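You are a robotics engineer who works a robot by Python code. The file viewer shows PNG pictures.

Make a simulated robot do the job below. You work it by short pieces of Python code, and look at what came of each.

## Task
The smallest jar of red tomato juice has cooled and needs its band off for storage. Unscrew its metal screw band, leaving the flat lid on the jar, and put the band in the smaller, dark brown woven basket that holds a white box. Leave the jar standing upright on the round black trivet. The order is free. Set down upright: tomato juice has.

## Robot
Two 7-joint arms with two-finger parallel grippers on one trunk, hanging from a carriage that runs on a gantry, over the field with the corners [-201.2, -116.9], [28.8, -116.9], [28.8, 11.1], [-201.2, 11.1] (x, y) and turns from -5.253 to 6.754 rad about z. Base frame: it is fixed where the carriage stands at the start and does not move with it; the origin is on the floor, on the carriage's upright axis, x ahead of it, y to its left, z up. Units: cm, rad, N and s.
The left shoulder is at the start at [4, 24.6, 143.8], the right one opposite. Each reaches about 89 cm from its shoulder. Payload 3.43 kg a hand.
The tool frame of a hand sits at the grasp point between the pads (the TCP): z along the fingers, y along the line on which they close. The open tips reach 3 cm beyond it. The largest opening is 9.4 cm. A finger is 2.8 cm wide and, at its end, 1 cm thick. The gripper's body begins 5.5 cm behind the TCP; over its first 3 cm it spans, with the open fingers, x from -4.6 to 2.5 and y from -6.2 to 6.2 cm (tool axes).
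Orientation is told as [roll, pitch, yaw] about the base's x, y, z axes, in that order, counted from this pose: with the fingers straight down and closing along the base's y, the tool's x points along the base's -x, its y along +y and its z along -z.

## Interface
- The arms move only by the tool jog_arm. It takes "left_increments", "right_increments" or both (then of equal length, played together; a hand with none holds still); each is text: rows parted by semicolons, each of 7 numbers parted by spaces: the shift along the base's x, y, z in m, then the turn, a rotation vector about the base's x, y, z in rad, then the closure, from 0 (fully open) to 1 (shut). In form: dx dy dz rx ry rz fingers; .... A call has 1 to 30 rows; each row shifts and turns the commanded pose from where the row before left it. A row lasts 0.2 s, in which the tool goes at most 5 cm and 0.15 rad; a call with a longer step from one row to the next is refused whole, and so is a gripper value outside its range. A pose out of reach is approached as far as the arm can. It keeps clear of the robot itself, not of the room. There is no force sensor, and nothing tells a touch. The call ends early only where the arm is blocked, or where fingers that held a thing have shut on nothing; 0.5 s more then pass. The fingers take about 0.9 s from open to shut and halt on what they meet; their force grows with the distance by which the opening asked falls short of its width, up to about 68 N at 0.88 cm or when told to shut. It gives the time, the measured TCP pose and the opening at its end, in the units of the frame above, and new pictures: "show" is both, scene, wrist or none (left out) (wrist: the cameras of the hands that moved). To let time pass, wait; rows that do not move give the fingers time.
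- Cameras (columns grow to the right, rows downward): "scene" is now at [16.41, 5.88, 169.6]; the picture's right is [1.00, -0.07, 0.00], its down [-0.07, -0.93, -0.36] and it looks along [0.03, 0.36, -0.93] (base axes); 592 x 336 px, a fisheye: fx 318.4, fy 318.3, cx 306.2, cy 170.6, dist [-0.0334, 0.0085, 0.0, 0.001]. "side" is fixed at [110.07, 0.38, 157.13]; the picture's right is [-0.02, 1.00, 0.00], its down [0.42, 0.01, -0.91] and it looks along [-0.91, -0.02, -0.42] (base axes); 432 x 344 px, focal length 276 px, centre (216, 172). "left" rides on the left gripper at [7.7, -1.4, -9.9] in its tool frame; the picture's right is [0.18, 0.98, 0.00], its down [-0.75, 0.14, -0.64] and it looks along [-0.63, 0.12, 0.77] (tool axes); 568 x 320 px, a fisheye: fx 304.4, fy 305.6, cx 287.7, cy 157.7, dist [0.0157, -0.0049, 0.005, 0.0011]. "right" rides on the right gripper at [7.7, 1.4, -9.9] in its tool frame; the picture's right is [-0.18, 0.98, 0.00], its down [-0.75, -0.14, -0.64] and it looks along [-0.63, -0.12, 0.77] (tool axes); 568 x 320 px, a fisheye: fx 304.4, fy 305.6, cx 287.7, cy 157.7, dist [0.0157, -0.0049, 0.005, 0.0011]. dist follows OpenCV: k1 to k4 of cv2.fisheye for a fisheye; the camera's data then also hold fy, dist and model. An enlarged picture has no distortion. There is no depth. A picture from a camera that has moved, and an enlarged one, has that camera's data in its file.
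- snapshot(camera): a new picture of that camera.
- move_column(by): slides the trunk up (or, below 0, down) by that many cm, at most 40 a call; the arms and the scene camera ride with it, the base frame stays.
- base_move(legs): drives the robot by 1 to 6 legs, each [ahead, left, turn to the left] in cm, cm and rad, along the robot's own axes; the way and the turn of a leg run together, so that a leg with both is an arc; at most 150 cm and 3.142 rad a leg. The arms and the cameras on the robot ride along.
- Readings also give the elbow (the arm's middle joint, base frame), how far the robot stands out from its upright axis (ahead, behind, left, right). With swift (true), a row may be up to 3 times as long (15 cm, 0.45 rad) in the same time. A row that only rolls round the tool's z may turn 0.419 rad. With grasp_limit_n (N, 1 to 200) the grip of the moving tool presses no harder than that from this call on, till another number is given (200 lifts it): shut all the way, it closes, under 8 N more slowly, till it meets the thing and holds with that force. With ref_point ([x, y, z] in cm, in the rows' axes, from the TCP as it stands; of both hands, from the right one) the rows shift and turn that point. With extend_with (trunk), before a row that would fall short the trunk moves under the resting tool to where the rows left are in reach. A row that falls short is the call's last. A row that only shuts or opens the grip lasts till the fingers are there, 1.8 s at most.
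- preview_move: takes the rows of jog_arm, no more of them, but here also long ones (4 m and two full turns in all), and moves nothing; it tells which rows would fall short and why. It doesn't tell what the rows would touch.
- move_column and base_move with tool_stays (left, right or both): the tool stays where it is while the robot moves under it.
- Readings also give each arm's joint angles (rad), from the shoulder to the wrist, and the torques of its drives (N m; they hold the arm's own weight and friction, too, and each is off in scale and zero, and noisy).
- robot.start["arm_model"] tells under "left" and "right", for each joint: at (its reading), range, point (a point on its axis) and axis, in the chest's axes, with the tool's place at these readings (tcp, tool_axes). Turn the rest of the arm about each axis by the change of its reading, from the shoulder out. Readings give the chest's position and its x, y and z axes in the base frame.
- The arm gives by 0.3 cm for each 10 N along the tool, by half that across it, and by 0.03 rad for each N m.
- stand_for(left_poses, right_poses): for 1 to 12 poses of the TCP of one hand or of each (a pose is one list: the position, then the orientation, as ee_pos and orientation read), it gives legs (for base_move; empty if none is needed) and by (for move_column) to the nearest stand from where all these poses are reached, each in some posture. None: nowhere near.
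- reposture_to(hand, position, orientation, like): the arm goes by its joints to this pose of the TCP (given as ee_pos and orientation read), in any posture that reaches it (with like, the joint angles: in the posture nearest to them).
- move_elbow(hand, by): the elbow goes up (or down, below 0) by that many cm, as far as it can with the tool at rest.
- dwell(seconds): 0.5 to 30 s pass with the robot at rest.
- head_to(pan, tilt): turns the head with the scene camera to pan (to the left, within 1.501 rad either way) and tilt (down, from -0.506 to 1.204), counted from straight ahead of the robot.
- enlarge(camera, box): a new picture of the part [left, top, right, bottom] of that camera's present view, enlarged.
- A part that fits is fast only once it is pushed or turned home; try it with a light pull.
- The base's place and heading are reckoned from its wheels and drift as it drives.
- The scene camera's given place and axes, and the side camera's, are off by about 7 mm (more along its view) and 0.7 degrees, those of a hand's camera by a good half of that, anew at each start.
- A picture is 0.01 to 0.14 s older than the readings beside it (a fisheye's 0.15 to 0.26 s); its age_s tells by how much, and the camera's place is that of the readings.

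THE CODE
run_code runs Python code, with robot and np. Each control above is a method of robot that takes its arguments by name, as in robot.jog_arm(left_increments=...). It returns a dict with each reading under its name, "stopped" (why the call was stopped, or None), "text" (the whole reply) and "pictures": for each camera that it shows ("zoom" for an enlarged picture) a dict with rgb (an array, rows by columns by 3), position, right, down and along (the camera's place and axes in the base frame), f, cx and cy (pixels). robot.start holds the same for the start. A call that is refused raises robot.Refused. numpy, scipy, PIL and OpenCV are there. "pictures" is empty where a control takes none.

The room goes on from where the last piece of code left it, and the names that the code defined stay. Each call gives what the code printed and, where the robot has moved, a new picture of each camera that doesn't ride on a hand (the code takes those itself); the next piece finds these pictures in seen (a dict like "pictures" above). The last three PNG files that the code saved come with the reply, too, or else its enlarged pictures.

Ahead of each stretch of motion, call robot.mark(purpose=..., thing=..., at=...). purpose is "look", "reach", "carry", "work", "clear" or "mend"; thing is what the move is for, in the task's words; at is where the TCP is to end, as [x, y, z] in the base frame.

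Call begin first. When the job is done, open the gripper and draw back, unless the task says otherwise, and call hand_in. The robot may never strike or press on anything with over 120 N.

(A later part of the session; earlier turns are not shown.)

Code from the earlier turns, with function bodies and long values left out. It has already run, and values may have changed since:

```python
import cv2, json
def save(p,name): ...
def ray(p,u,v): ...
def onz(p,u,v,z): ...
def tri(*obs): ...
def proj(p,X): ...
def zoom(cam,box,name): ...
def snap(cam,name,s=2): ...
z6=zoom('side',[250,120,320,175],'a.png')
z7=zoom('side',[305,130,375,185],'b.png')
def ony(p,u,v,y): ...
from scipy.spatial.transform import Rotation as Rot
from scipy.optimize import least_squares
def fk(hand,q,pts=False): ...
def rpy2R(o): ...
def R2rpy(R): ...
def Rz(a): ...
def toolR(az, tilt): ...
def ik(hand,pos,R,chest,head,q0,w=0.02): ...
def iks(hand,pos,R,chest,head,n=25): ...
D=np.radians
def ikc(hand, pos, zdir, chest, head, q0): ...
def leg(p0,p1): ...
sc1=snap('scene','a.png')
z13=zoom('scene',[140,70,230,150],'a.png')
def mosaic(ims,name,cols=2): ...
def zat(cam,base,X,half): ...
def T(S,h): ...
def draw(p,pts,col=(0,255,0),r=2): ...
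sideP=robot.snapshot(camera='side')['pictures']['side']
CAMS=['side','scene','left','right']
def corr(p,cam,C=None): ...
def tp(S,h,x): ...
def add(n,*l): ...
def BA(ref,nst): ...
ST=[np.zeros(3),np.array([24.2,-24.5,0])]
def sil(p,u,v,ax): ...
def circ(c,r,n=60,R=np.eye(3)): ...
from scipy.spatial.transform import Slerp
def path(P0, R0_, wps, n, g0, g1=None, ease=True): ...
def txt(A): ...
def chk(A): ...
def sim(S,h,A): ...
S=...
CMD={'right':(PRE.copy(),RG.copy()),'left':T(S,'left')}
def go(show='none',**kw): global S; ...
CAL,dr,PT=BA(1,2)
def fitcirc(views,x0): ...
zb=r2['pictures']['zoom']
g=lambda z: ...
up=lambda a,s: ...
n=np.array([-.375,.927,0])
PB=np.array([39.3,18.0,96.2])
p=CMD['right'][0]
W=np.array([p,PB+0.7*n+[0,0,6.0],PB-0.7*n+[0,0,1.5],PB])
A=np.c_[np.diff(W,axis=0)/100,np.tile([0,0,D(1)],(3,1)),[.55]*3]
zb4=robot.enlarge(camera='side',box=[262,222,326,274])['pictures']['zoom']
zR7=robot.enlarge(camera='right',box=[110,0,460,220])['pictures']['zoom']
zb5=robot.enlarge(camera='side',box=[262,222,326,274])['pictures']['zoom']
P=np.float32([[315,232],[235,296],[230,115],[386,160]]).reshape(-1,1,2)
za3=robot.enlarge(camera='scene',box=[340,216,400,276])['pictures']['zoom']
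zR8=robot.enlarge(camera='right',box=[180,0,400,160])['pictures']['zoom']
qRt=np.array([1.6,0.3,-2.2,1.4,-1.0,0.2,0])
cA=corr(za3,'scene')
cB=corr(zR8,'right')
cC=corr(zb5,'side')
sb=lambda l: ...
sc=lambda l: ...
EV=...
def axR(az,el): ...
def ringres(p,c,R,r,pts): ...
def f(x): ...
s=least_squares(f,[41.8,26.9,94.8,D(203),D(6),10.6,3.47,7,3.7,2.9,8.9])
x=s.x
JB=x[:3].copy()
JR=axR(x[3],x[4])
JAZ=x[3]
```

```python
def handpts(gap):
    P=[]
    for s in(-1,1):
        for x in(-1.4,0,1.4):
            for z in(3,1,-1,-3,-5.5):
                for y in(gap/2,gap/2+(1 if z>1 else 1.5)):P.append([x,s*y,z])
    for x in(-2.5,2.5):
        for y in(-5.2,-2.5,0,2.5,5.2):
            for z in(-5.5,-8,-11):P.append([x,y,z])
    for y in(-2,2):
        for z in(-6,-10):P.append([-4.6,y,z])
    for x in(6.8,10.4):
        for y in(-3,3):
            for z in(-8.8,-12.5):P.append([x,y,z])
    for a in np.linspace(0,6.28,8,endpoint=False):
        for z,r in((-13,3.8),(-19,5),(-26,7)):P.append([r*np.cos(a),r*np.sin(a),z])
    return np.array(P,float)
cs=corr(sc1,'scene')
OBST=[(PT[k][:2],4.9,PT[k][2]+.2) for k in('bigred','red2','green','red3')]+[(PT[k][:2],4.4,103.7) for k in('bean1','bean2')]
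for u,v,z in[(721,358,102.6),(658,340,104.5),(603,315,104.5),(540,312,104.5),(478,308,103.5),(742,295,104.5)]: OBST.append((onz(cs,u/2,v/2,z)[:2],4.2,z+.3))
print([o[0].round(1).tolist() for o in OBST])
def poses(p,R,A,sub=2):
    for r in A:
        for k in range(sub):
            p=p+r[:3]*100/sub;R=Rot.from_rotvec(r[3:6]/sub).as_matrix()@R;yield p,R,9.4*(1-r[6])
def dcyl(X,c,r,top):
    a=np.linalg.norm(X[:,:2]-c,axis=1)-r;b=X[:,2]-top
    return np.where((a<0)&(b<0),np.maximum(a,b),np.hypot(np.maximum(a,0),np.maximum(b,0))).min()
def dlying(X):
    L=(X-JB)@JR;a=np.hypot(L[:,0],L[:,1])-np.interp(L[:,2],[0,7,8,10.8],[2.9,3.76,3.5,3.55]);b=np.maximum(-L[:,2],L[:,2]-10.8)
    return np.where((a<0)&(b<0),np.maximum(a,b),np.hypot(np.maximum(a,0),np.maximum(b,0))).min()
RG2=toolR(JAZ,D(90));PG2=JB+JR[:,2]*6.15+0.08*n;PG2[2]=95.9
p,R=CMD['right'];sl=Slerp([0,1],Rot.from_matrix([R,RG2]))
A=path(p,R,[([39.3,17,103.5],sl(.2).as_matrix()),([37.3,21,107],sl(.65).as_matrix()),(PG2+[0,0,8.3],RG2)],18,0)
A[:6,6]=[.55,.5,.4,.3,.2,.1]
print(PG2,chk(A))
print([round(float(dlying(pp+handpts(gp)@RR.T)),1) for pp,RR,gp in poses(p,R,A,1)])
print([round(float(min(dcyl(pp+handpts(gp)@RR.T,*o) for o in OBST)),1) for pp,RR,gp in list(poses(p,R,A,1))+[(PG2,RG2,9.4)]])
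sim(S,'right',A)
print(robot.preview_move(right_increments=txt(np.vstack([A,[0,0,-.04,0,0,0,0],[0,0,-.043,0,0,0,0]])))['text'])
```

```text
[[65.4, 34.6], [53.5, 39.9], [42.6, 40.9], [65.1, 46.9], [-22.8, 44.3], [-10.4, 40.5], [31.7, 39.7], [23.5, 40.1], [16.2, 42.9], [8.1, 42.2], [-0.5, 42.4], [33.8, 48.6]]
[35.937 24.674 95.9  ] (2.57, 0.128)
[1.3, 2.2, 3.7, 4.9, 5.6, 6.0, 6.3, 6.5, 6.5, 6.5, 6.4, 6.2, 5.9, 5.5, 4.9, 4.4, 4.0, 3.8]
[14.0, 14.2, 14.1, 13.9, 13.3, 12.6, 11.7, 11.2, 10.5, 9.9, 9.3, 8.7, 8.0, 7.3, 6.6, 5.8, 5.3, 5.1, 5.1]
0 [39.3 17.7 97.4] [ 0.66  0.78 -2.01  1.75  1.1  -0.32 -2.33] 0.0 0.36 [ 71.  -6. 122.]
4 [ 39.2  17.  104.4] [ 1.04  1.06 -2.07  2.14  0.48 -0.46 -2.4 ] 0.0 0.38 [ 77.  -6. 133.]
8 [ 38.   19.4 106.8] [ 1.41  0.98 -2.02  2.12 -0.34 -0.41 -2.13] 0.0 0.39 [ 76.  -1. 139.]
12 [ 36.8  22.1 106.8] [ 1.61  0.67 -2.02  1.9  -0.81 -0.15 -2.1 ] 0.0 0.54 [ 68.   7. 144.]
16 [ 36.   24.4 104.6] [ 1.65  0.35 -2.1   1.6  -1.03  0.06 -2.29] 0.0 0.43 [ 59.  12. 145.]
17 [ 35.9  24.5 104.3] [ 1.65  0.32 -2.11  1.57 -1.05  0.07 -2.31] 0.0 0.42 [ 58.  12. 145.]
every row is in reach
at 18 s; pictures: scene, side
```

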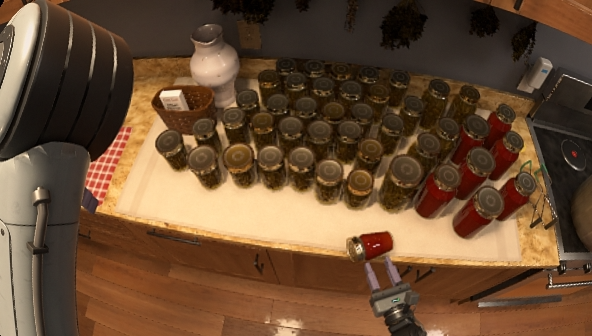

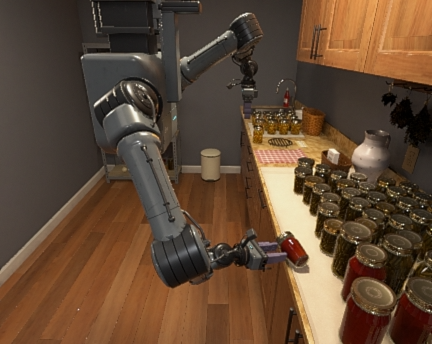

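```python
robot.mark(purpose='mend',thing='smallest jar of red tomato juice',at=PG2.tolist())
go(right=A)
zR9=robot.enlarge(camera='right',box=[110,0,460,220])['pictures']['zoom']
zs=zat('side',sideP,PG2+[0,0,3],40);zc=zat('scene',sc1,PG2+[0,0,3],45)
pts=np.vstack([circ(JB+JR[:,2]*h,r,60,JR) for h,r in[(.15,2.8),(7,3.76),(10.77,3.53)]])
p,R=T(S,'right');tips=np.array([p+[0,0,-8.3]+R@np.array([x,y,z]) for x in(-1.4,1.4) for y in(-4.7,4.7) for z in (0.7,)])
mosaic([draw({**corr(z,c),'rgb':draw(corr(z,c),pts,r=1)},tips,(0,128,255),3) for z,c in((zR9,'right'),(zs,'side'),(zc,'scene'))],'a.png')
```

```text
t 22.3 stopped None
right [36.04, 24.74, 104.25] [0.005, 0.001, 0.401] gap 9.36 cmd [ 35.937  24.674 104.2  ] [-0.     0.     0.404] 
  q [1.656, 0.319, -2.121, 1.569, -1.044, 0.08, -2.314] 
  tau [23.24, 0.9, 9.48, -1.42, -0.05, -0.01, 0.05]
a.png tile 592 592
at 22 s; pictures: scene, side, a.png
```

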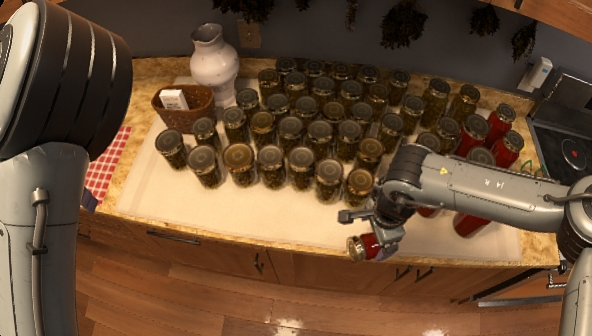

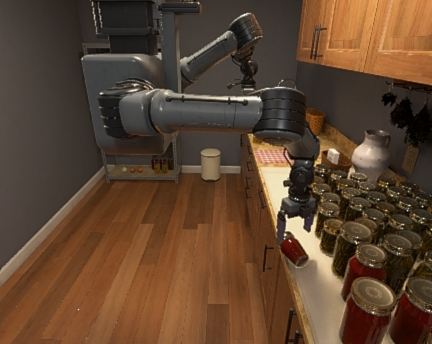

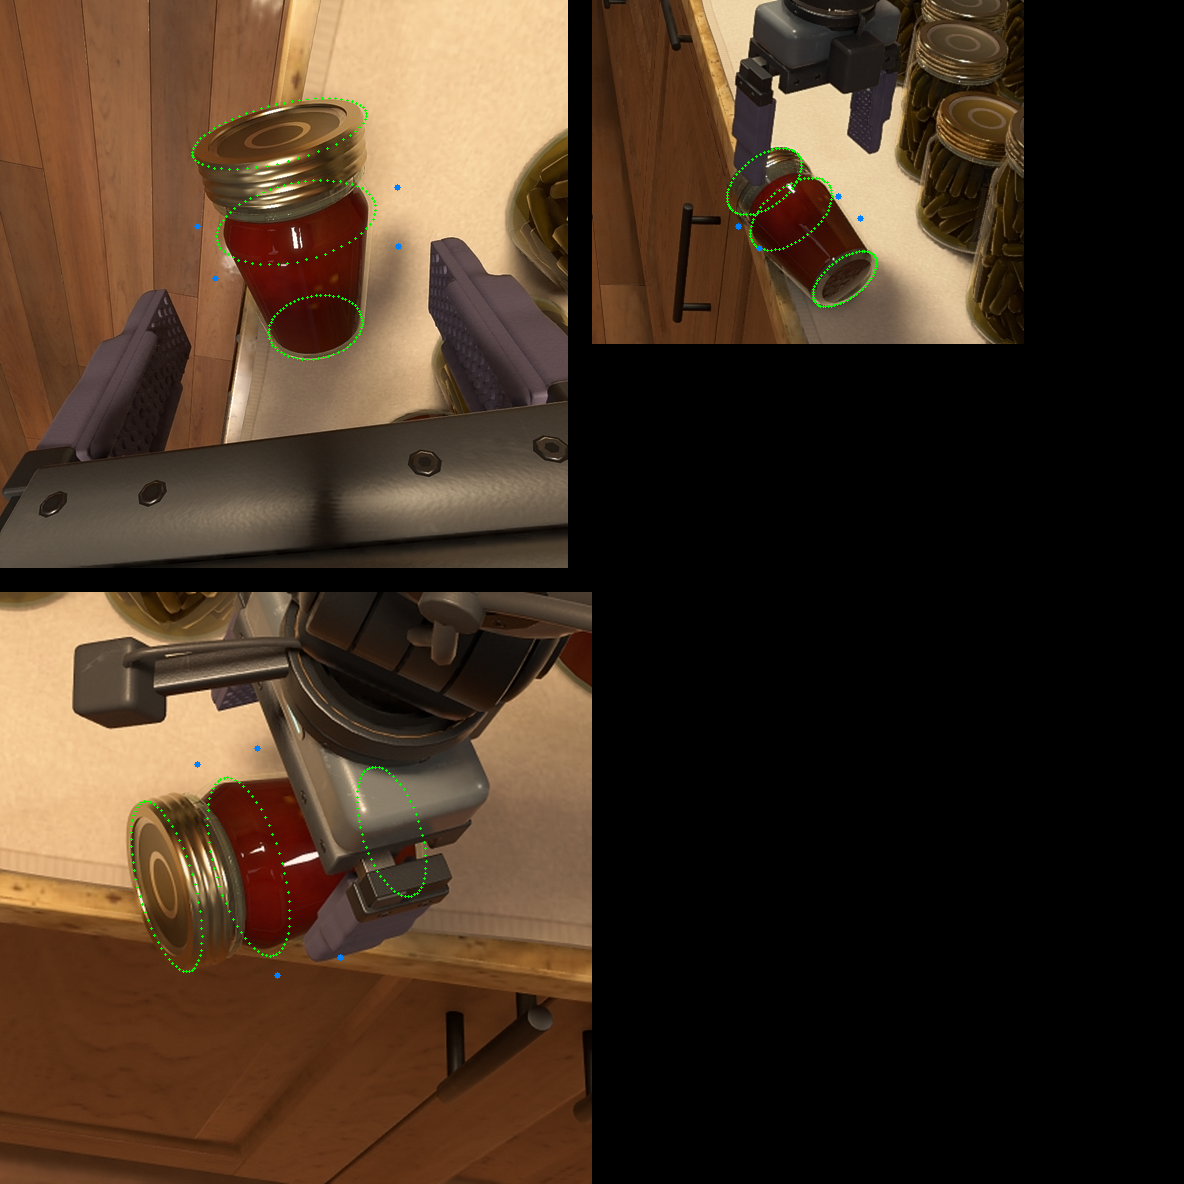

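```python
A=np.vstack([path(*CMD['right'],[(PG2+[-.05,-.05,0],RG2)],6,0),[0,0,0,0,0,0,0],[0,0,0,0,0,0,1]])
go(right=A,grasp_limit_n=50)
SG=S
zR10=robot.enlarge(camera='right',box=[110,0,460,220])['pictures']['zoom']
zs=zat('side',sideP,PG2,40);zc=zat('scene',sc1,PG2,45)
mosaic([draw(corr(z,c),pts,r=1) for z,c in((zR10,'right'),(zs,'side'),(zc,'scene'))],'a.png')
```

```text
t 25.2 stopped None
right [36.0, 24.65, 95.95] [0.004, 0.003, 0.401] gap 7.42 cmd [35.887 24.624 95.9  ] [0.    0.    0.404] 
  q [1.494, 0.251, -2.182, 1.401, -0.932, 0.026, -2.382] 
  tau [23.51, 0.0, 8.58, -1.18, 0.04, 0.06, 0.03]
a.png tile 592 592
at 25 s; pictures: scene, side, a.png
```

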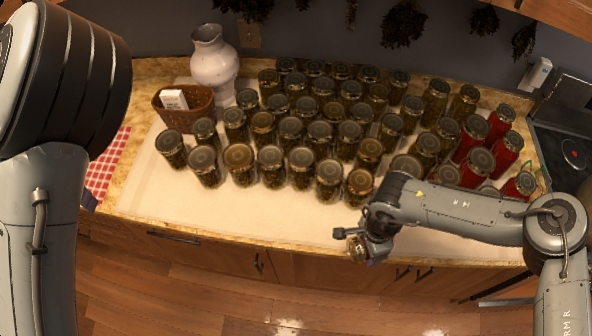

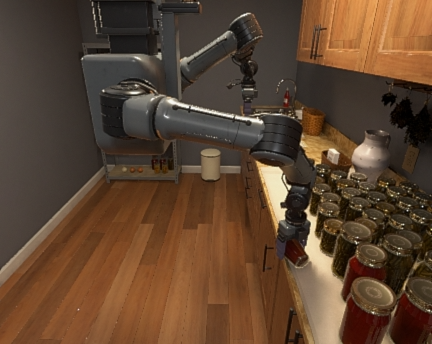

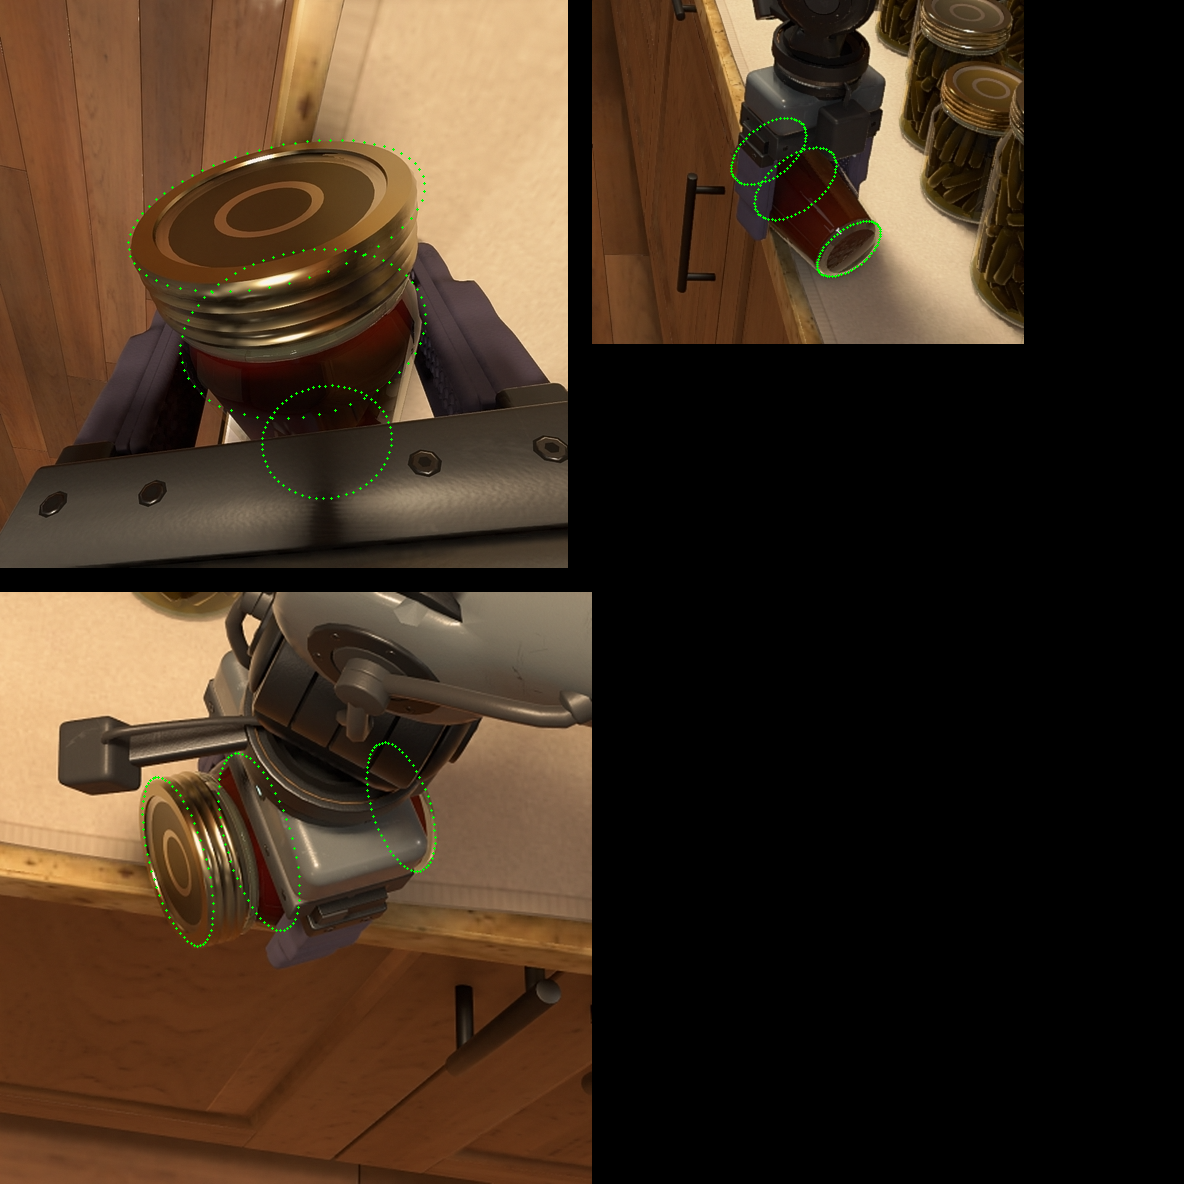

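```python
robot.mark(purpose='mend',thing='smallest jar of red tomato juice',at=[22,30,101.5])
p,R=CMD['right']
A=path(p,R,[(p+[-1,.8,.9],R),([31,27.5,97.9],Rz(D(-10))@R)],7,1);print(chk(A))
print([round(float(min(dcyl(pp+handpts(7.4)@RR.T,*o) for o in OBST)),1) for pp,RR,gp in poses(p,R,A,1)])
go(right=A)
zR11=robot.enlarge(camera='right',box=[110,0,460,220])['pictures']['zoom']
zs=zat('side',sideP,S['right_ee_pos'],40)
Pk=np.float32([[268,207],[220,222],[318,195],[270,355]]).reshape(-1,1,2)
def creep(a,b): print('creep px',(cv2.calcOpticalFlowPyrLK(g(a),g(b),Pk,None,winSize=(41,41),maxLevel=1)[0]-Pk).reshape(-1,2).astype(float).round(2).tolist())
creep(zR10,zR11)
mosaic([zR10,zR11,zs],'a.png')
```

```text
(1.35, 0.049)
[5.7, 4.9, 4.0, 3.3, 2.8, 2.5, 2.4]
t 26.9 stopped None
right [31.19, 27.37, 98.0] [0.003, 0.004, 0.227] gap 7.35 cmd [31.  27.5 97.9] [0.    0.    0.229] 
  q [1.485, 0.122, -2.112, 1.23, -1.018, 0.094, -2.229] 
  tau [26.18, -0.83, 9.72, -1.3, 0.16, 0.0, 0.02]
creep px [[-7.75, -5.46], [3.26, 11.62], [-12.07, 10.48], [223.43, -32.8]]
a.png tile 568 568
at 27 s; pictures: scene, side, a.png
```

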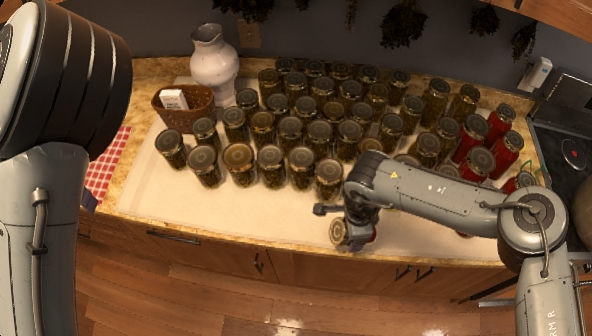

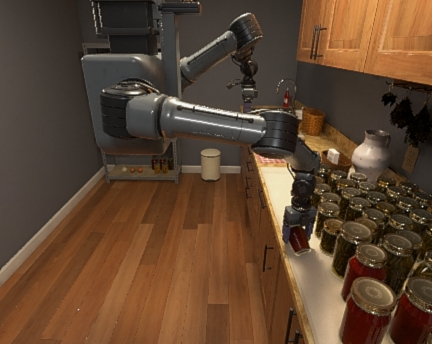

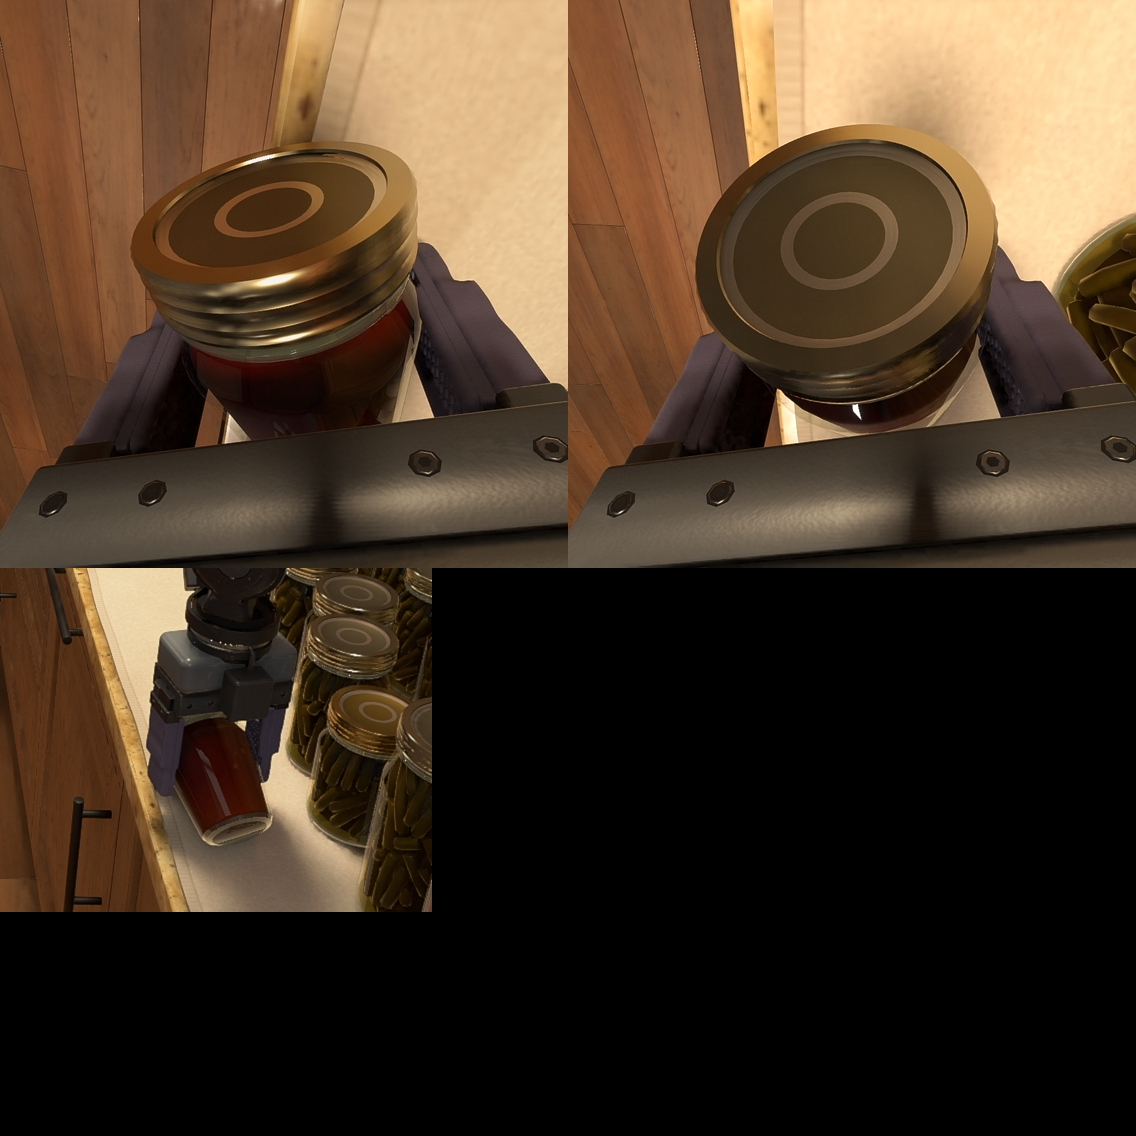

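```python
def fitlid(z,cam,Sx,h,outer,cen,x0,rb=3.47,extra=None):
    c=corr(z,cam);p,R=T(Sx,h)
    def un(x):
        Rj=R@Rot.from_rotvec([0,x[3],x[4]]).as_matrix()@np.array([[0,0,1.],[0,1,0],[-1,0,0]]);return p+R@x[:3],Rj
    def f(x):
        C,Rj=un(x);r=ringres(c,C,Rj,rb,np.array(outer,float))+list(proj(c,C-0.1*Rj[:,2])[0]-cen)
        if extra:
            for pc,hh,rr,pp in extra: r+=ringres(pc,C-Rj[:,2]*(10.7-hh),Rj,rr,np.array(pp,float))
        return np.array(r)
    s=least_squares(f,x0);C,Rj=un(s.x)
    print('top(tool)',s.x[:3],'pitch,roll',np.degrees(s.x[3:]),'shoulder(tool)',R.T@(C-3.75*Rj[:,2]-p),'\n  world top',C,'axis',Rj[:,2],'bottom',C-10.7*Rj[:,2],'res',np.abs(s.fun).max().round(1))
    return C,Rj
fitlid(zR10,'right',SG,'right',[(131,248),(170,192),(250,153),(330,142),(400,160),(416,188),(380,235),(290,275),(200,287),(150,275)],(269,209),[4.6,0,0.2,0.1,0])
C,Rj=fitlid(zR11,'right',S,'right',[(u-568,v) for u,v in[(697,270),(730,185),(800,135),(865,124),(950,148),(995,225),(960,310),(880,365),(800,378),(730,345)]],(271,242),[4,0,-1,0.6,0])
print('lowest',circ(C-10.6*Rj[:,2],2.8,60,Rj)[:,2].min())
zR12=robot.enlarge(camera='right',box=[110,0,460,220])['pictures']['zoom'];creep(zR11,zR12)
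def jarpts(C,Rj): return np.vstack([circ(C-Rj[:,2]*(10.7-h),r,60,Rj) for h,r in[(.15,2.8),(7,3.76),(10.7,3.47)]])
mosaic([draw(corr(zR12,'right'),jarpts(C,Rj),r=1),draw(corr(zs,'side'),jarpts(C,Rj),r=1)],'a.png')
```

```text
top(tool) [ 4.567 -0.145  0.408] pitch,roll [ 6.25  -0.676] shoulder(tool) [ 0.84  -0.1    0.816] 
  world top [31.85  22.735 95.555] axis [-0.91  -0.399  0.112] bottom [41.587 27.006 94.359] res 4.6
top(tool) [ 4.21  -0.022 -0.864] pitch,roll [28.621 -1.356] shoulder(tool) [0.92  0.063 0.932] 
  world top [27.097 26.399 98.881] axis [-0.848 -0.221  0.482] bottom [36.167 28.759 93.719] res 4.2
lowest 91.3147478511966
creep px [[1.7, -0.28], [0.32, -0.18], [0.79, 0.85], [-0.14, 0.14]]
a.png tile 568 568
at 27 s; pictures: a.png
```

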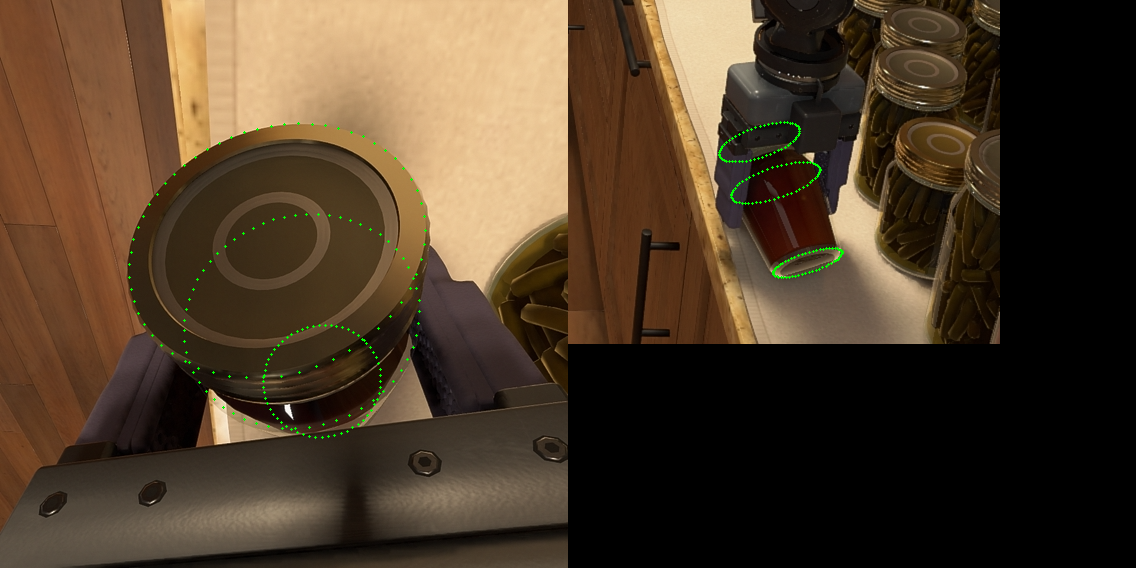

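```python
PIN=np.array([0.9,0,0.9])
def ease_t(n):
    v=np.ones(n);v[:2]=[.35,.7];v[-3:]=[.75,.5,.25];return np.clip(np.r_[0,np.cumsum(v)]/v.sum(),0,1)
def rows(Ps,Rs,gr):
    R=Rot.from_matrix(Rs);return np.c_[np.diff(np.array(Ps),axis=0)/100,(R[1:]*R[:-1].inv()).as_rotvec(),np.broadcast_to(gr,len(Ps)-1)]
p,R=CMD['right'];pin0=p+R@PIN;az0=JAZ-D(10)
Ps=[];Rs=[]
for t in ease_t(18):
    el=D(28.8+61.2*t);Rt=toolR(az0+(D(122)-az0)*(1-(1-t)**1.4),D(90-61.2*t))
    e2=min(el,D(68))
    z=pin0[2]+(6.9*np.sin(e2)+2.8*np.cos(e2))-(6.9*np.sin(D(28.8))+2.8*np.cos(D(28.8)))+0.9*t
    pin=np.r_[pin0[:2]+(np.array([20,28])-pin0[:2])*t,z];Ps.append(pin-Rt@PIN);Rs.append(Rt)
A=rows(Ps,Rs,1);print(chk(A),Ps[0],p,pin)
print([round(float(min(dcyl(pp+handpts(7.4)@RR.T,*o) for o in OBST)),1) for pp,RR,gp in poses(p,R,A,1)])
sim(S,'right',A)
print(robot.preview_move(right_increments=txt(A))['text'])
```

```text
(0.71, 0.127) [31.  27.5 97.9] [31.  27.5 97.9] [20.    28.    99.569]
[2.5, 2.7, 2.9, 3.2, 3.4, 3.7, 3.9, 4.0, 3.9, 3.8, 3.7, 3.7, 3.6, 3.6, 3.6, 3.6, 3.7, 3.7]
0 [31.  27.4 98.1] [ 1.48  0.14 -2.09  1.24 -1.01  0.09 -2.2 ] 0.0 0.46 [ 52.  13. 139.]
4 [28.8 27.1 99. ] [ 1.4   0.32 -1.93  1.38 -0.87 -0.   -1.9 ] 0.0 0.6 [ 57.  11. 137.]
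8 [26.1 26.9 99.5] [ 1.26  0.47 -1.82  1.58 -0.6  -0.28 -1.67] 0.0 0.74 [ 62.   8. 133.]
12 [23.3 26.7 99.4] [ 1.1   0.5  -1.83  1.68 -0.15 -0.59 -1.68] 0.0 0.73 [ 63.   6. 129.]
16 [21.  26.8 99.3] [ 1.01  0.42 -1.94  1.63  0.35 -0.71 -1.87] 0.0 0.62 [ 61.   5. 126.]
17 [20.8 26.8 99.3] [ 1.    0.41 -1.95  1.62  0.39 -0.71 -1.89] 0.0 0.61 [ 60.   5. 125.]
every row is in reach
at 27 s; pictures: scene, side
```

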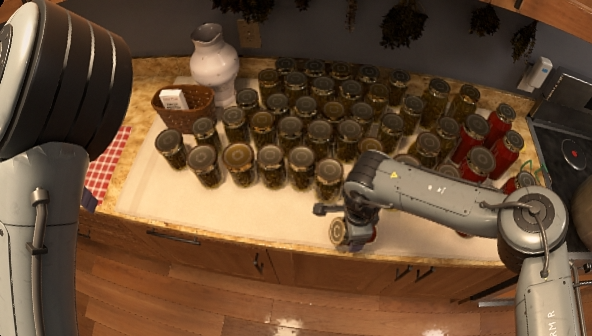

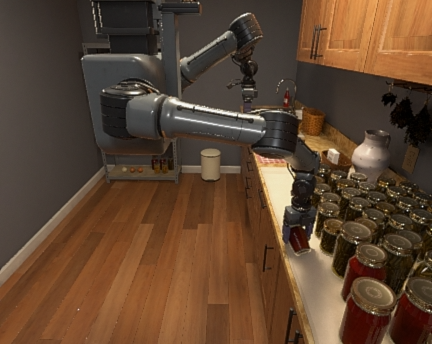

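```python
robot.mark(purpose='mend',thing='smallest jar of red tomato juice',at=Ps[-1].tolist())
go(right=A)
zR13=robot.enlarge(camera='right',box=[110,0,460,220])['pictures']['zoom']
zs=zat('side',sideP,S['right_ee_pos'],32);zc=zat('scene',sc1,S['right_ee_pos'],45)
mosaic([zR13,zc,zs],'a.png')
```

```text
t 31.6 stopped None
right [20.64, 26.99, 99.31] [0.003, 1.071, -1.007] gap 7.31 cmd [20.648 26.963 99.214] [-0.     1.068 -1.012] 
  q [0.984, 0.412, -1.925, 1.613, 0.375, -0.698, -1.906] 
  tau [21.39, -1.97, 11.73, 4.5, 2.64, 0.64, 0.05]
a.png tile 592 592
at 32 s; pictures: scene, side, a.png
```

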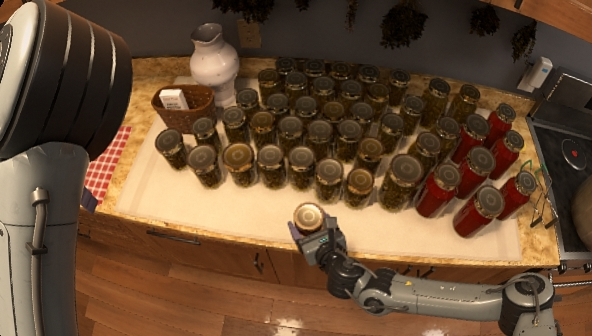

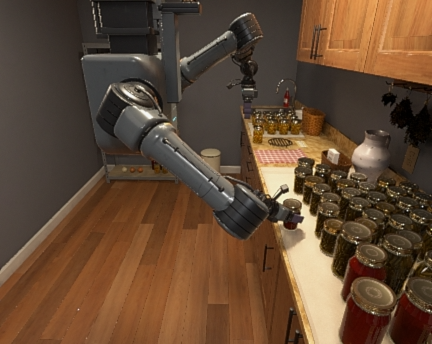

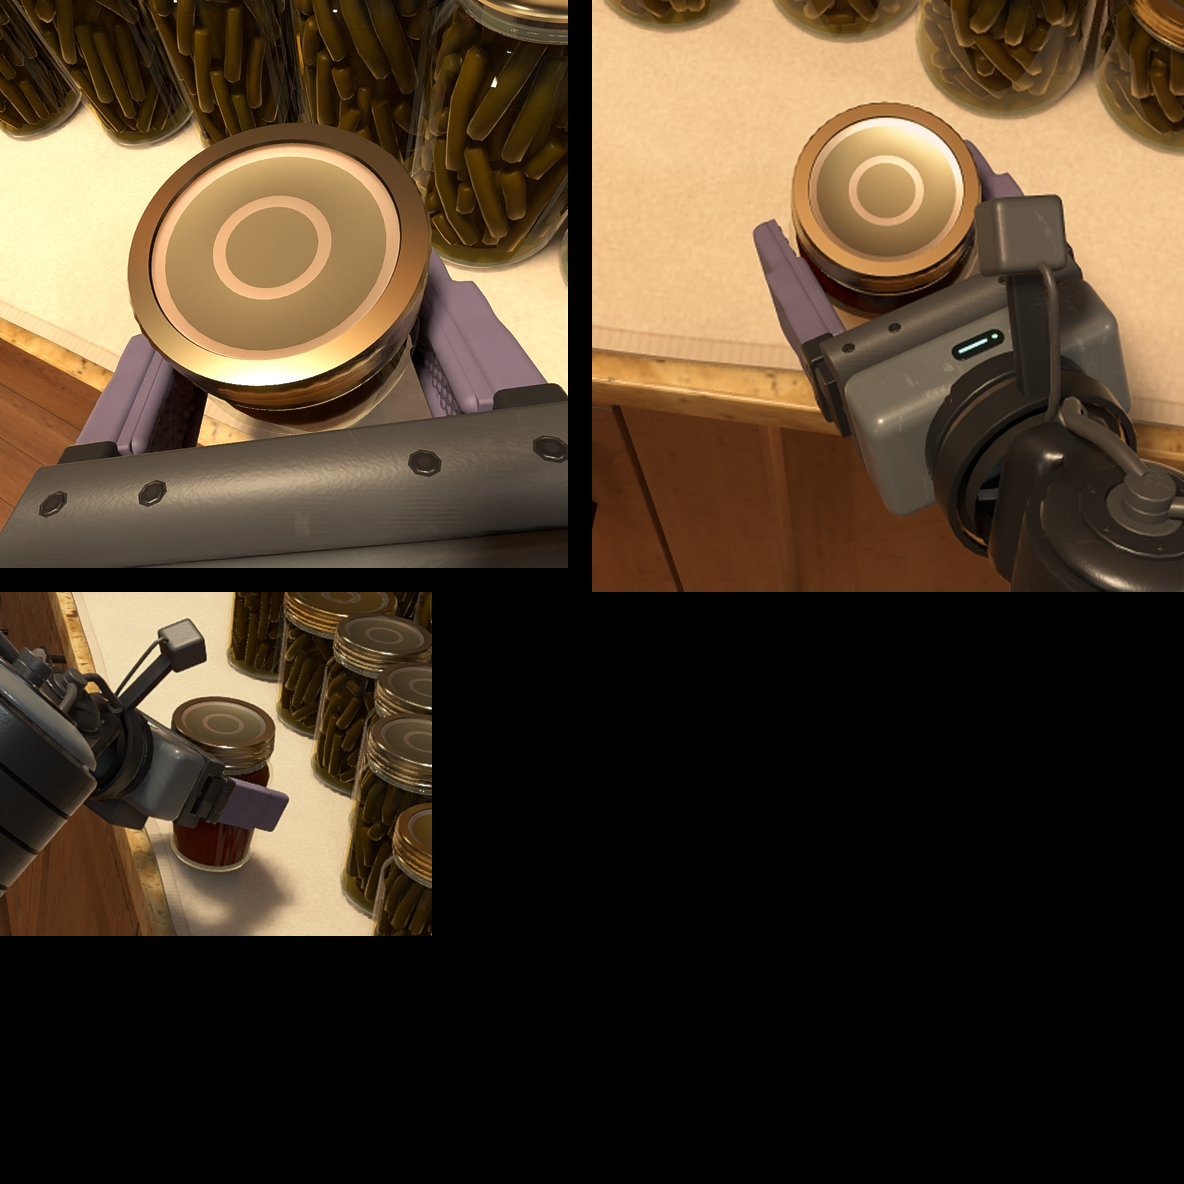

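```python
robot.mark(purpose='carry',thing='smallest jar of red tomato juice',at=[-84.6,42.6,100.2])
go(right=[[0,0,.008,0,0,0,1],[0,0,.014,0,0,0,1],[0,0,.010,0,0,0,1],[0,0,.004,0,0,0,1]])
if S['stopped'] is None and S['right_finger_gap']>7.2:
    p0=S['robot x, y, heading'];p1=[-13,p0[1],p0[2]];p2=[-70,-13.5,p0[2]]
    legs=[leg(p0,p1),leg(p1,p2)];print(legs)
    S=robot.base_move(legs=legs);print(S['text'])
    CMD={h:T(S,h) for h in('left','right')}
    sc2=snap('scene','a.png')
    zR14=robot.enlarge(camera='right',box=[110,0,460,220])['pictures']['zoom']
    zs=zat('side',sideP,[-82,40,97],30);zc=zat('scene',sc2,[-84,40,95],62)
    L2=robot.snapshot(camera='left')['pictures']['left']
    mosaic([zR14,zc,zs,L2],'b.png')
```

```text
t 32.7 stopped None
right [20.63, 26.95, 102.89] [0.003, 1.071, -1.007] gap 7.31 cmd [ 20.648  26.963 102.814] [-0.     1.068 -1.012] 
  q [1.038, 0.45, -1.902, 1.712, 0.316, -0.754, -1.88] 
  tau [21.3, -1.01, 12.19, 5.19, 2.73, 0.63, -0.02]
[[-0.9215850195649147, 37.15857345286164, 0.0], [9.433418774504942, 57.25149002624139, 0.0]]
time_s: 38.2
left_ee_pos: [-118.34, 21.86, 129.43]
left_orientation: [-0.002, -0.002, 1.557]
left_finger_gap: 9.41
left_joint angles: [2.147, -0.248, 1.77, 2.033, 1.267, 0.475, 2.909]
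left_joint torques: [16.26, -2.97, -7.8, -4.08, -0.02, 0.02, -0.03]
left_elbow: [-89.96, 17.66, 161.41]
right_ee_pos: [-74.72, 36.67, 102.75]
right_orientation: [0.001, 1.07, -1.0]
right_finger_gap: 7.31
right_joint angles: [1.037, 0.45, -1.902, 1.712, 0.316, -0.752, -1.881]
right_joint torques: [21.25, -1.99, 12.37, 5.06, 2.63, 0.53, 0.0]
right_elbow: [-33.79, 15.66, 126.78]
trunk travel left (down, up): [-67.0, 11.1]
robot x, y, heading: [-70.89, -14.95, 1.558]
stands out: [56.8, 9.4, 54.1, 44.1]
chest position: [-70.86, -14.82, 143.67]
chest axes: [[0.0132, 0.9999, -0.0003], [-0.9999, 0.0132, 0.0001], [0.0001, 0.0003, 1.0]]
head pan, tilt: [0.152, 1.002]
b.png tile 592 592
at 38 s; pictures: scene, side, a.png, b.png
```

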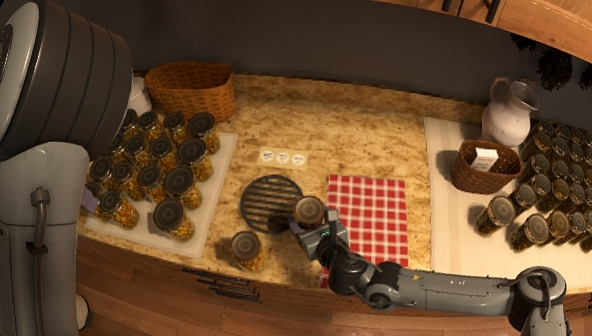

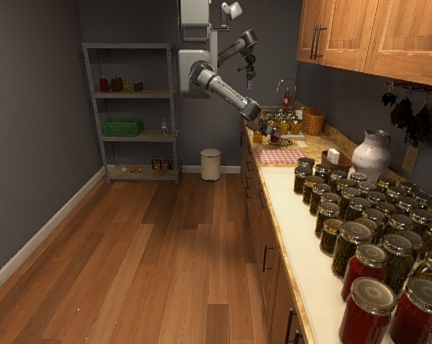

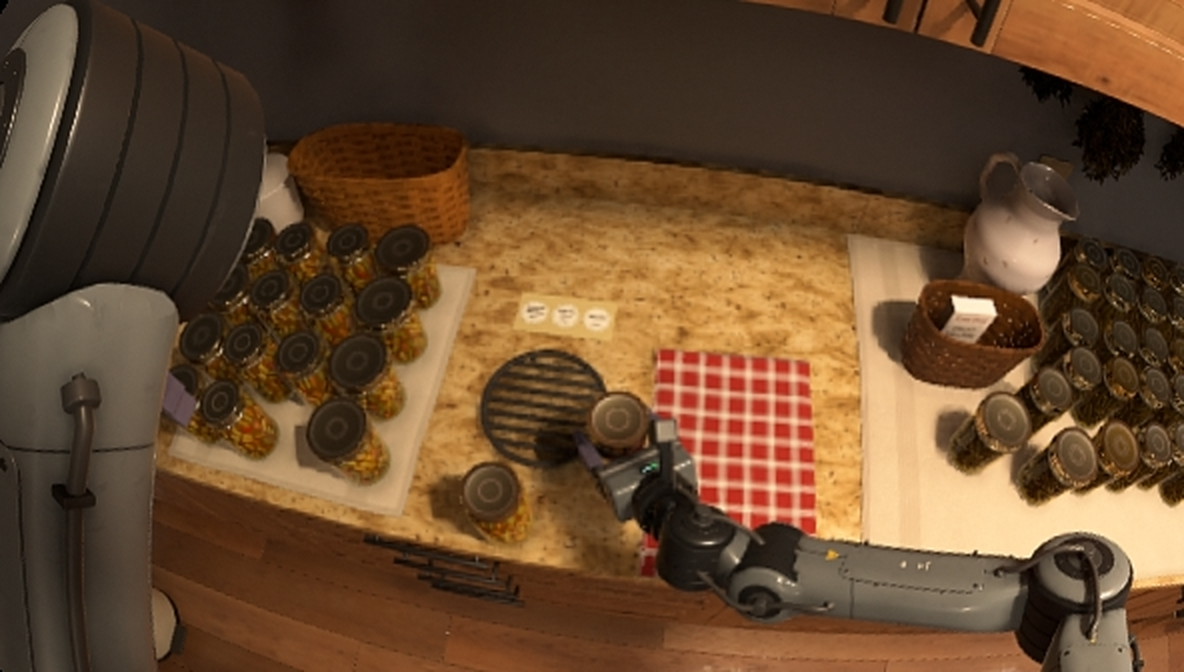

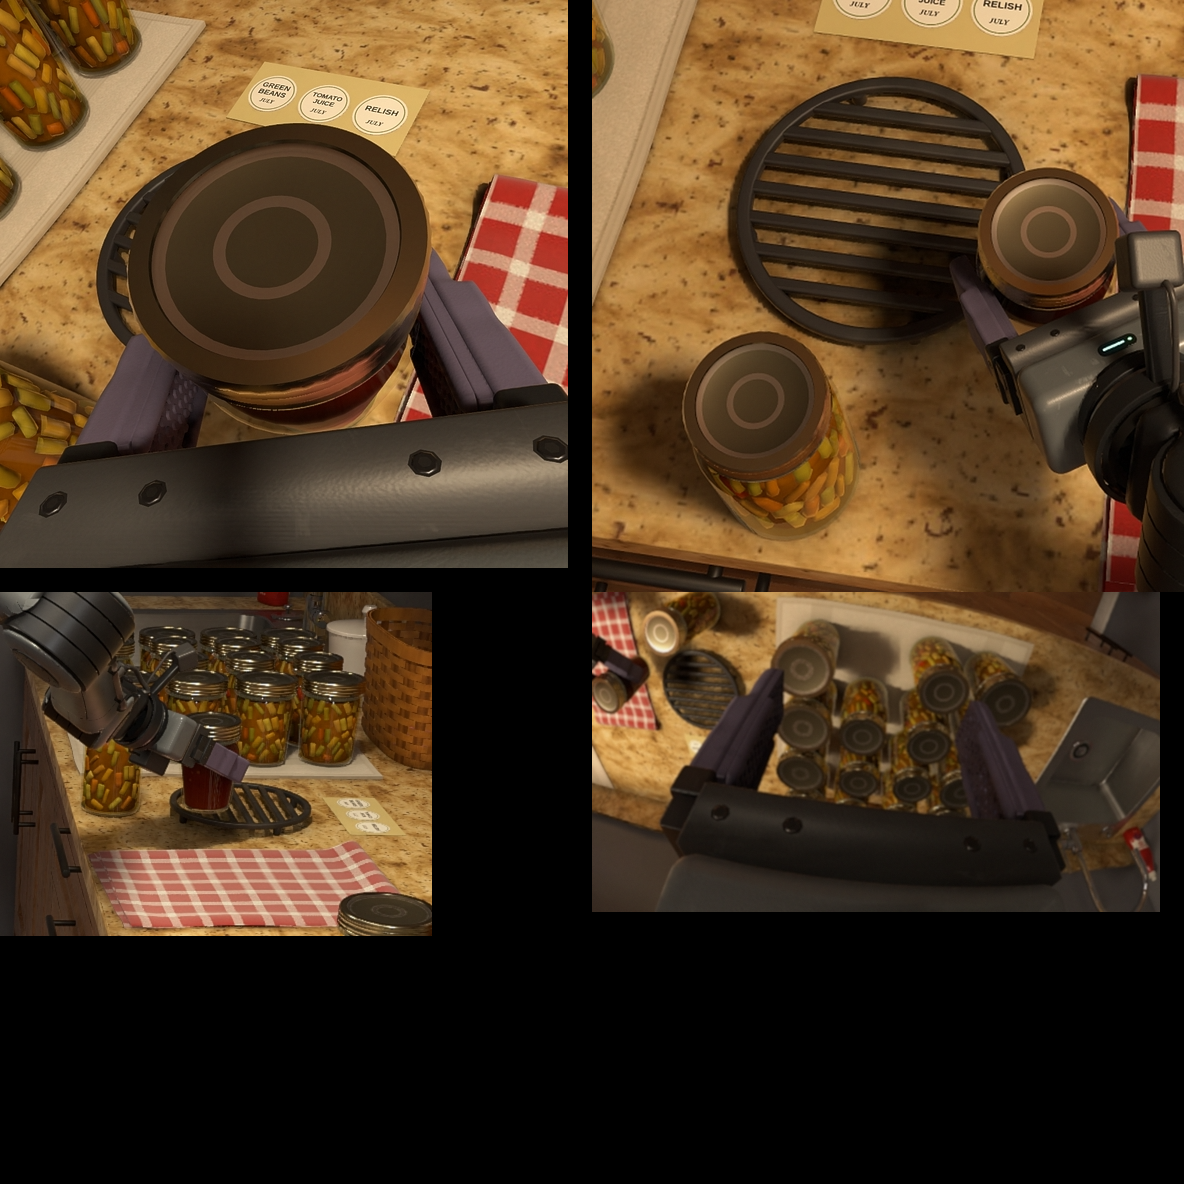

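```python
S2=S;zc2=zc;zs2=zs
zL2=robot.enlarge(camera='left',box=[0,0,200,180])['pictures']['zoom']
zc3=zat('scene',sc2,[-86,52,93],68)
zs3=zat('side',sideP,[-84,46,94],16)
zc4=zat('scene',sc2,[-28,58,100],58)
mosaic([zL2,zc3,zs3,zc4],'a.png')
```

```text
a.png tile 592 592
at 38 s; pictures: a.png
```

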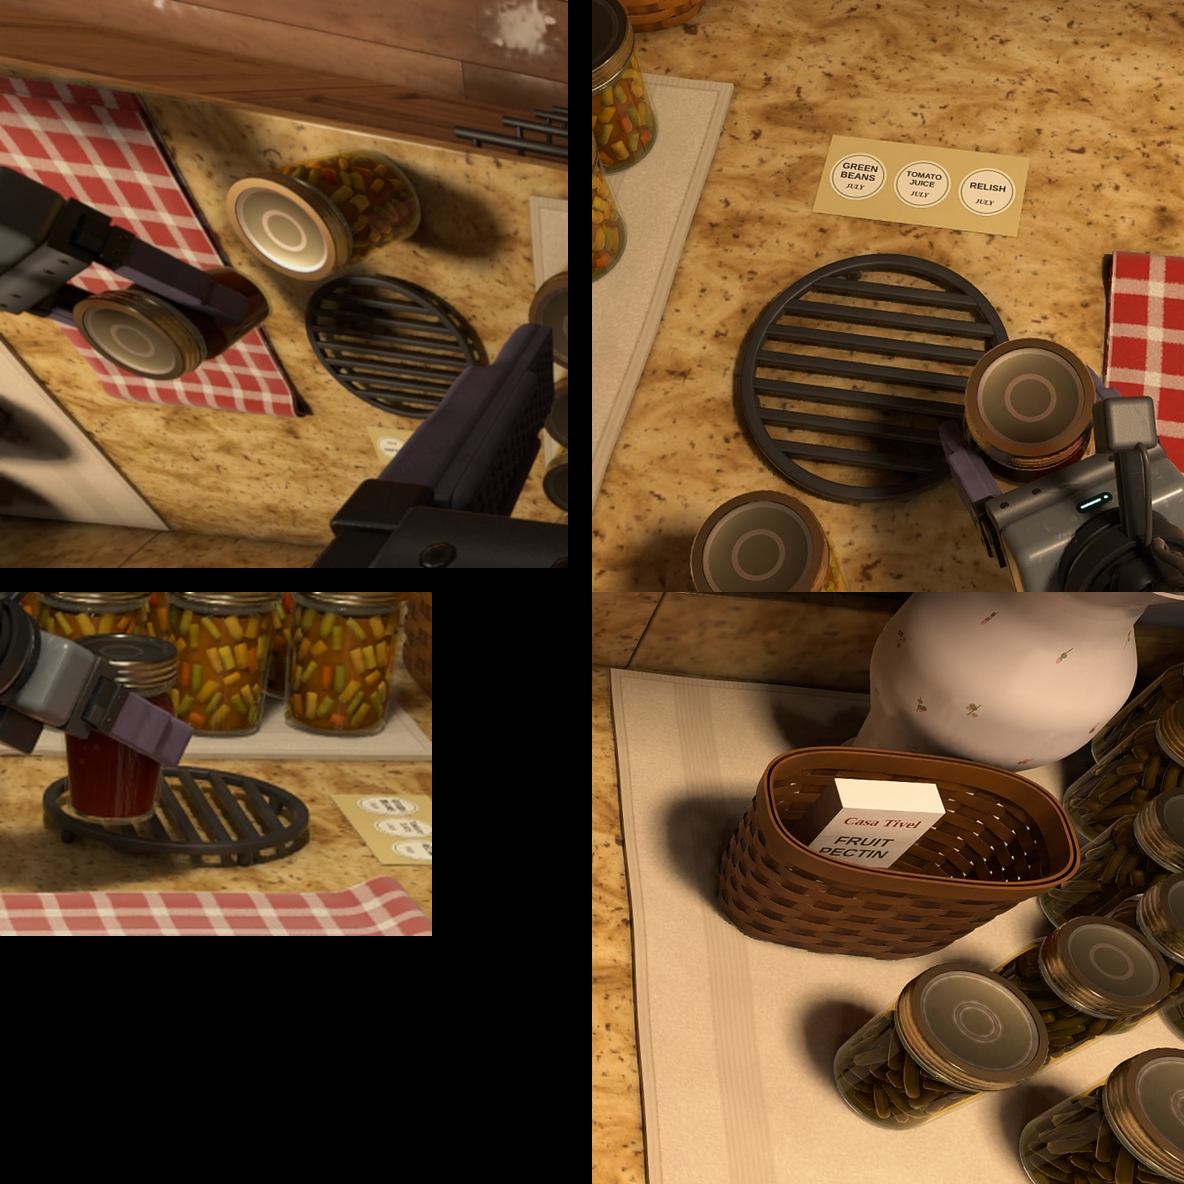

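```python
ST.append(np.array([-70.9,-14.9,0]))
add('label',('scene',2,zc3,858-592,176),('right',2,zR14,272,93),('side',2,zs3,386,805-592))
add('label3',('scene',2,zc3,987-592,192),('right',2,zR14,380,116),('side',2,zs3,421,848-592))
add('sheet_fl',('scene',2,zc3,812-592,213),('right',2,zR14,226,118),('side',2,zs3,331,795-592))
add('sheet_fr',('scene',2,zc3,1017-592,237),('left',2,zL2,367,425),('side',2,zs3,380,865-592))
add('towel2',('scene',2,zc3,734-592,84),('right',2,zR14,208,20))
add('held',('scene',2,zc3,1030-592,398),('right',2,zR14,272,244),('left',2,zL2,132,341),('side',2,zs3,121,645-592))
add('relish',('scene',2,zc3,758-592,554),('left',2,zL2,285,231),('side',1,z6,50,41))
add('box_fr',('scene',2,zc4,945-592,814-592));add('box_br',('scene',2,zc4,937-592,784-592));add('box_fl',('scene',2,zc4,838-592,809-592));add('box_bl',('scene',2,zc4,835-592,779-592))
add('bean1',('scene',2,zc4,977-592,1018-592))
add('bean3',('scene',2,zc4,1107-592,961-592),('scene',1,z13,436,411),('side',1,z7,111,227))
add('towel3',('scene',2,zc4,611-592,668-592),('scene',1,z13,267,119),('left',2,zL2,171,530))
CAL,dr,PT=BA(2,3)
for c in CAMS: print(c,np.degrees(CAL[c][:3]),CAL[c][3:])
print(dr)
for k in PT: print(k,PT[k])
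TV=[(corr(zc3,'scene'),sb([(888,254),(742,375),(790,284),(975,287),(778,463),(868,495),(930,482),(1005,330)])),(corr(zs3,'side'),[(u,v-592) for u,v in[(43,800),(309,815),(190,767),(190,848),(260,780),(100,838)]]),(corr(zL2,'left'),[(305,320),(360,277),(420,292),(335,385),(400,416)]),(corr(zR14,'right'),[(96,270),(110,222),(150,180),(108,320)])]
s=least_squares(lambda x:np.concatenate([ringres(p,x[:3],np.eye(3),x[3],np.array(pp,float)) for p,pp in TV]),[-85,43,93.5,9]);TR=s.x;print(TR,s.fun.round(1))
p,R=T(S,'right');print('lid in tool',R.T@(PT['held']-p))
```

```text
rms 0.6583198560076585 max 2.8899840201256475
side [ 0.454 -0.043 -0.022] [ 0.48  -0.041 -0.614]
scene [-1.013  0.065 -0.186] [-0.274 -0.019 -0.757]
left [ 0.004 -0.51   0.154] [ 0.34   0.015 -0.426]
right [-0.572 -0.12   0.172] [-0.43   0.061  0.211]
[[ 0.28  -0.273  0.009]
 [-0.126  0.138  0.001]
 [-0.    -0.    -0.   ]]
bean1 [-22.952  44.655 103.47 ]
bean2 [-10.519  40.72  102.906]
bean3 [-13.538  50.148 104.238]
bigred [ 65.32   34.759 108.361]
box_bl [-31.333  61.056 107.086]
box_br [-24.184  61.481 107.23 ]
box_fl [-31.362  58.645 106.907]
box_fr [-24.07   59.035 107.134]
cloth [-47.311  24.694  91.484]
cloth2 [-70.127  22.97   91.554]
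green [ 42.429  41.034 108.203]
held [-75.218  37.28  106.845]
label [-91.099  60.166  91.22 ]
label3 [-81.421  59.998  91.364]
red2 [ 53.351  40.046 108.984]
red3 [ 64.968  47.021 108.219]
relish [-88.351  27.591 103.965]
sheet_fl [-93.841  56.792  90.997]
sheet_fr [-78.744  56.636  91.124]
small [ 44.352  30.453 102.694]
towel [-41.044  24.073  91.653]
towel2 [-102.202   67.167   91.427]
towel3 [-40.782  84.405  91.576]
[-86.349  44.273  92.755   8.973] [-2.1 -0.9  0.5 -1.4 -0.8 -2.7 -2.8 -0.7  1.2 -0.7 -0.5  1.6 -0.4  4.4
  2.6 -0.2  2.8  6.1  0.6  1.2  2.8  0.6 -1. ]
lid in tool [ 3.967 -0.088 -1.28 ]
at 38 s; pictures: none, as the robot has not moved
```

```python
p,R=CMD['right'];LIDT=np.array([4.05,-0.05,-1.1]);PIN=np.array([0.8,0,0.75])
AZH=D(140);RP=toolR(AZH,D(28.7))
PP=np.r_[TR[:2]-(RP@LIDT)[:2],p[2]-2.7]
A=path(p,R,[(np.r_[PP[:2]*.93+p[:2]*.07,p[2]-.5],toolR(AZH-D(1),D(28.7))),(PP,RP)],12,1);print(PP,chk(A))
robot.mark(purpose='carry',thing='smallest jar of red tomato juice',at=PP.tolist())
go(right=A)
zR15=robot.enlarge(camera='right',box=[110,0,460,220])['pictures']['zoom']
zs=zat('side',sideP,[-84,46,94],16);zl=zat('left',L2,[-86,44,97],50);zc=zat('scene',sc2,[-84,42,97],50)
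mosaic([zR15,zc,zs,zl],'a.png')
```

```text
[-85.566  43.681 100.05 ] (1.98, 0.036)
t 41.1 stopped None
right [-85.56, 43.51, 100.2] [-0.002, 1.07, -0.706] gap 7.31 cmd [-85.566  43.681 100.05 ] [-0.     1.07  -0.698] 
  q [1.056, 0.127, -1.829, 1.157, 0.059, -0.272, -1.817] 
  tau [25.34, -3.96, 11.84, 3.61, 3.13, 0.41, 0.03]
a.png tile 592 592
at 41 s; pictures: scene, side, a.png
```

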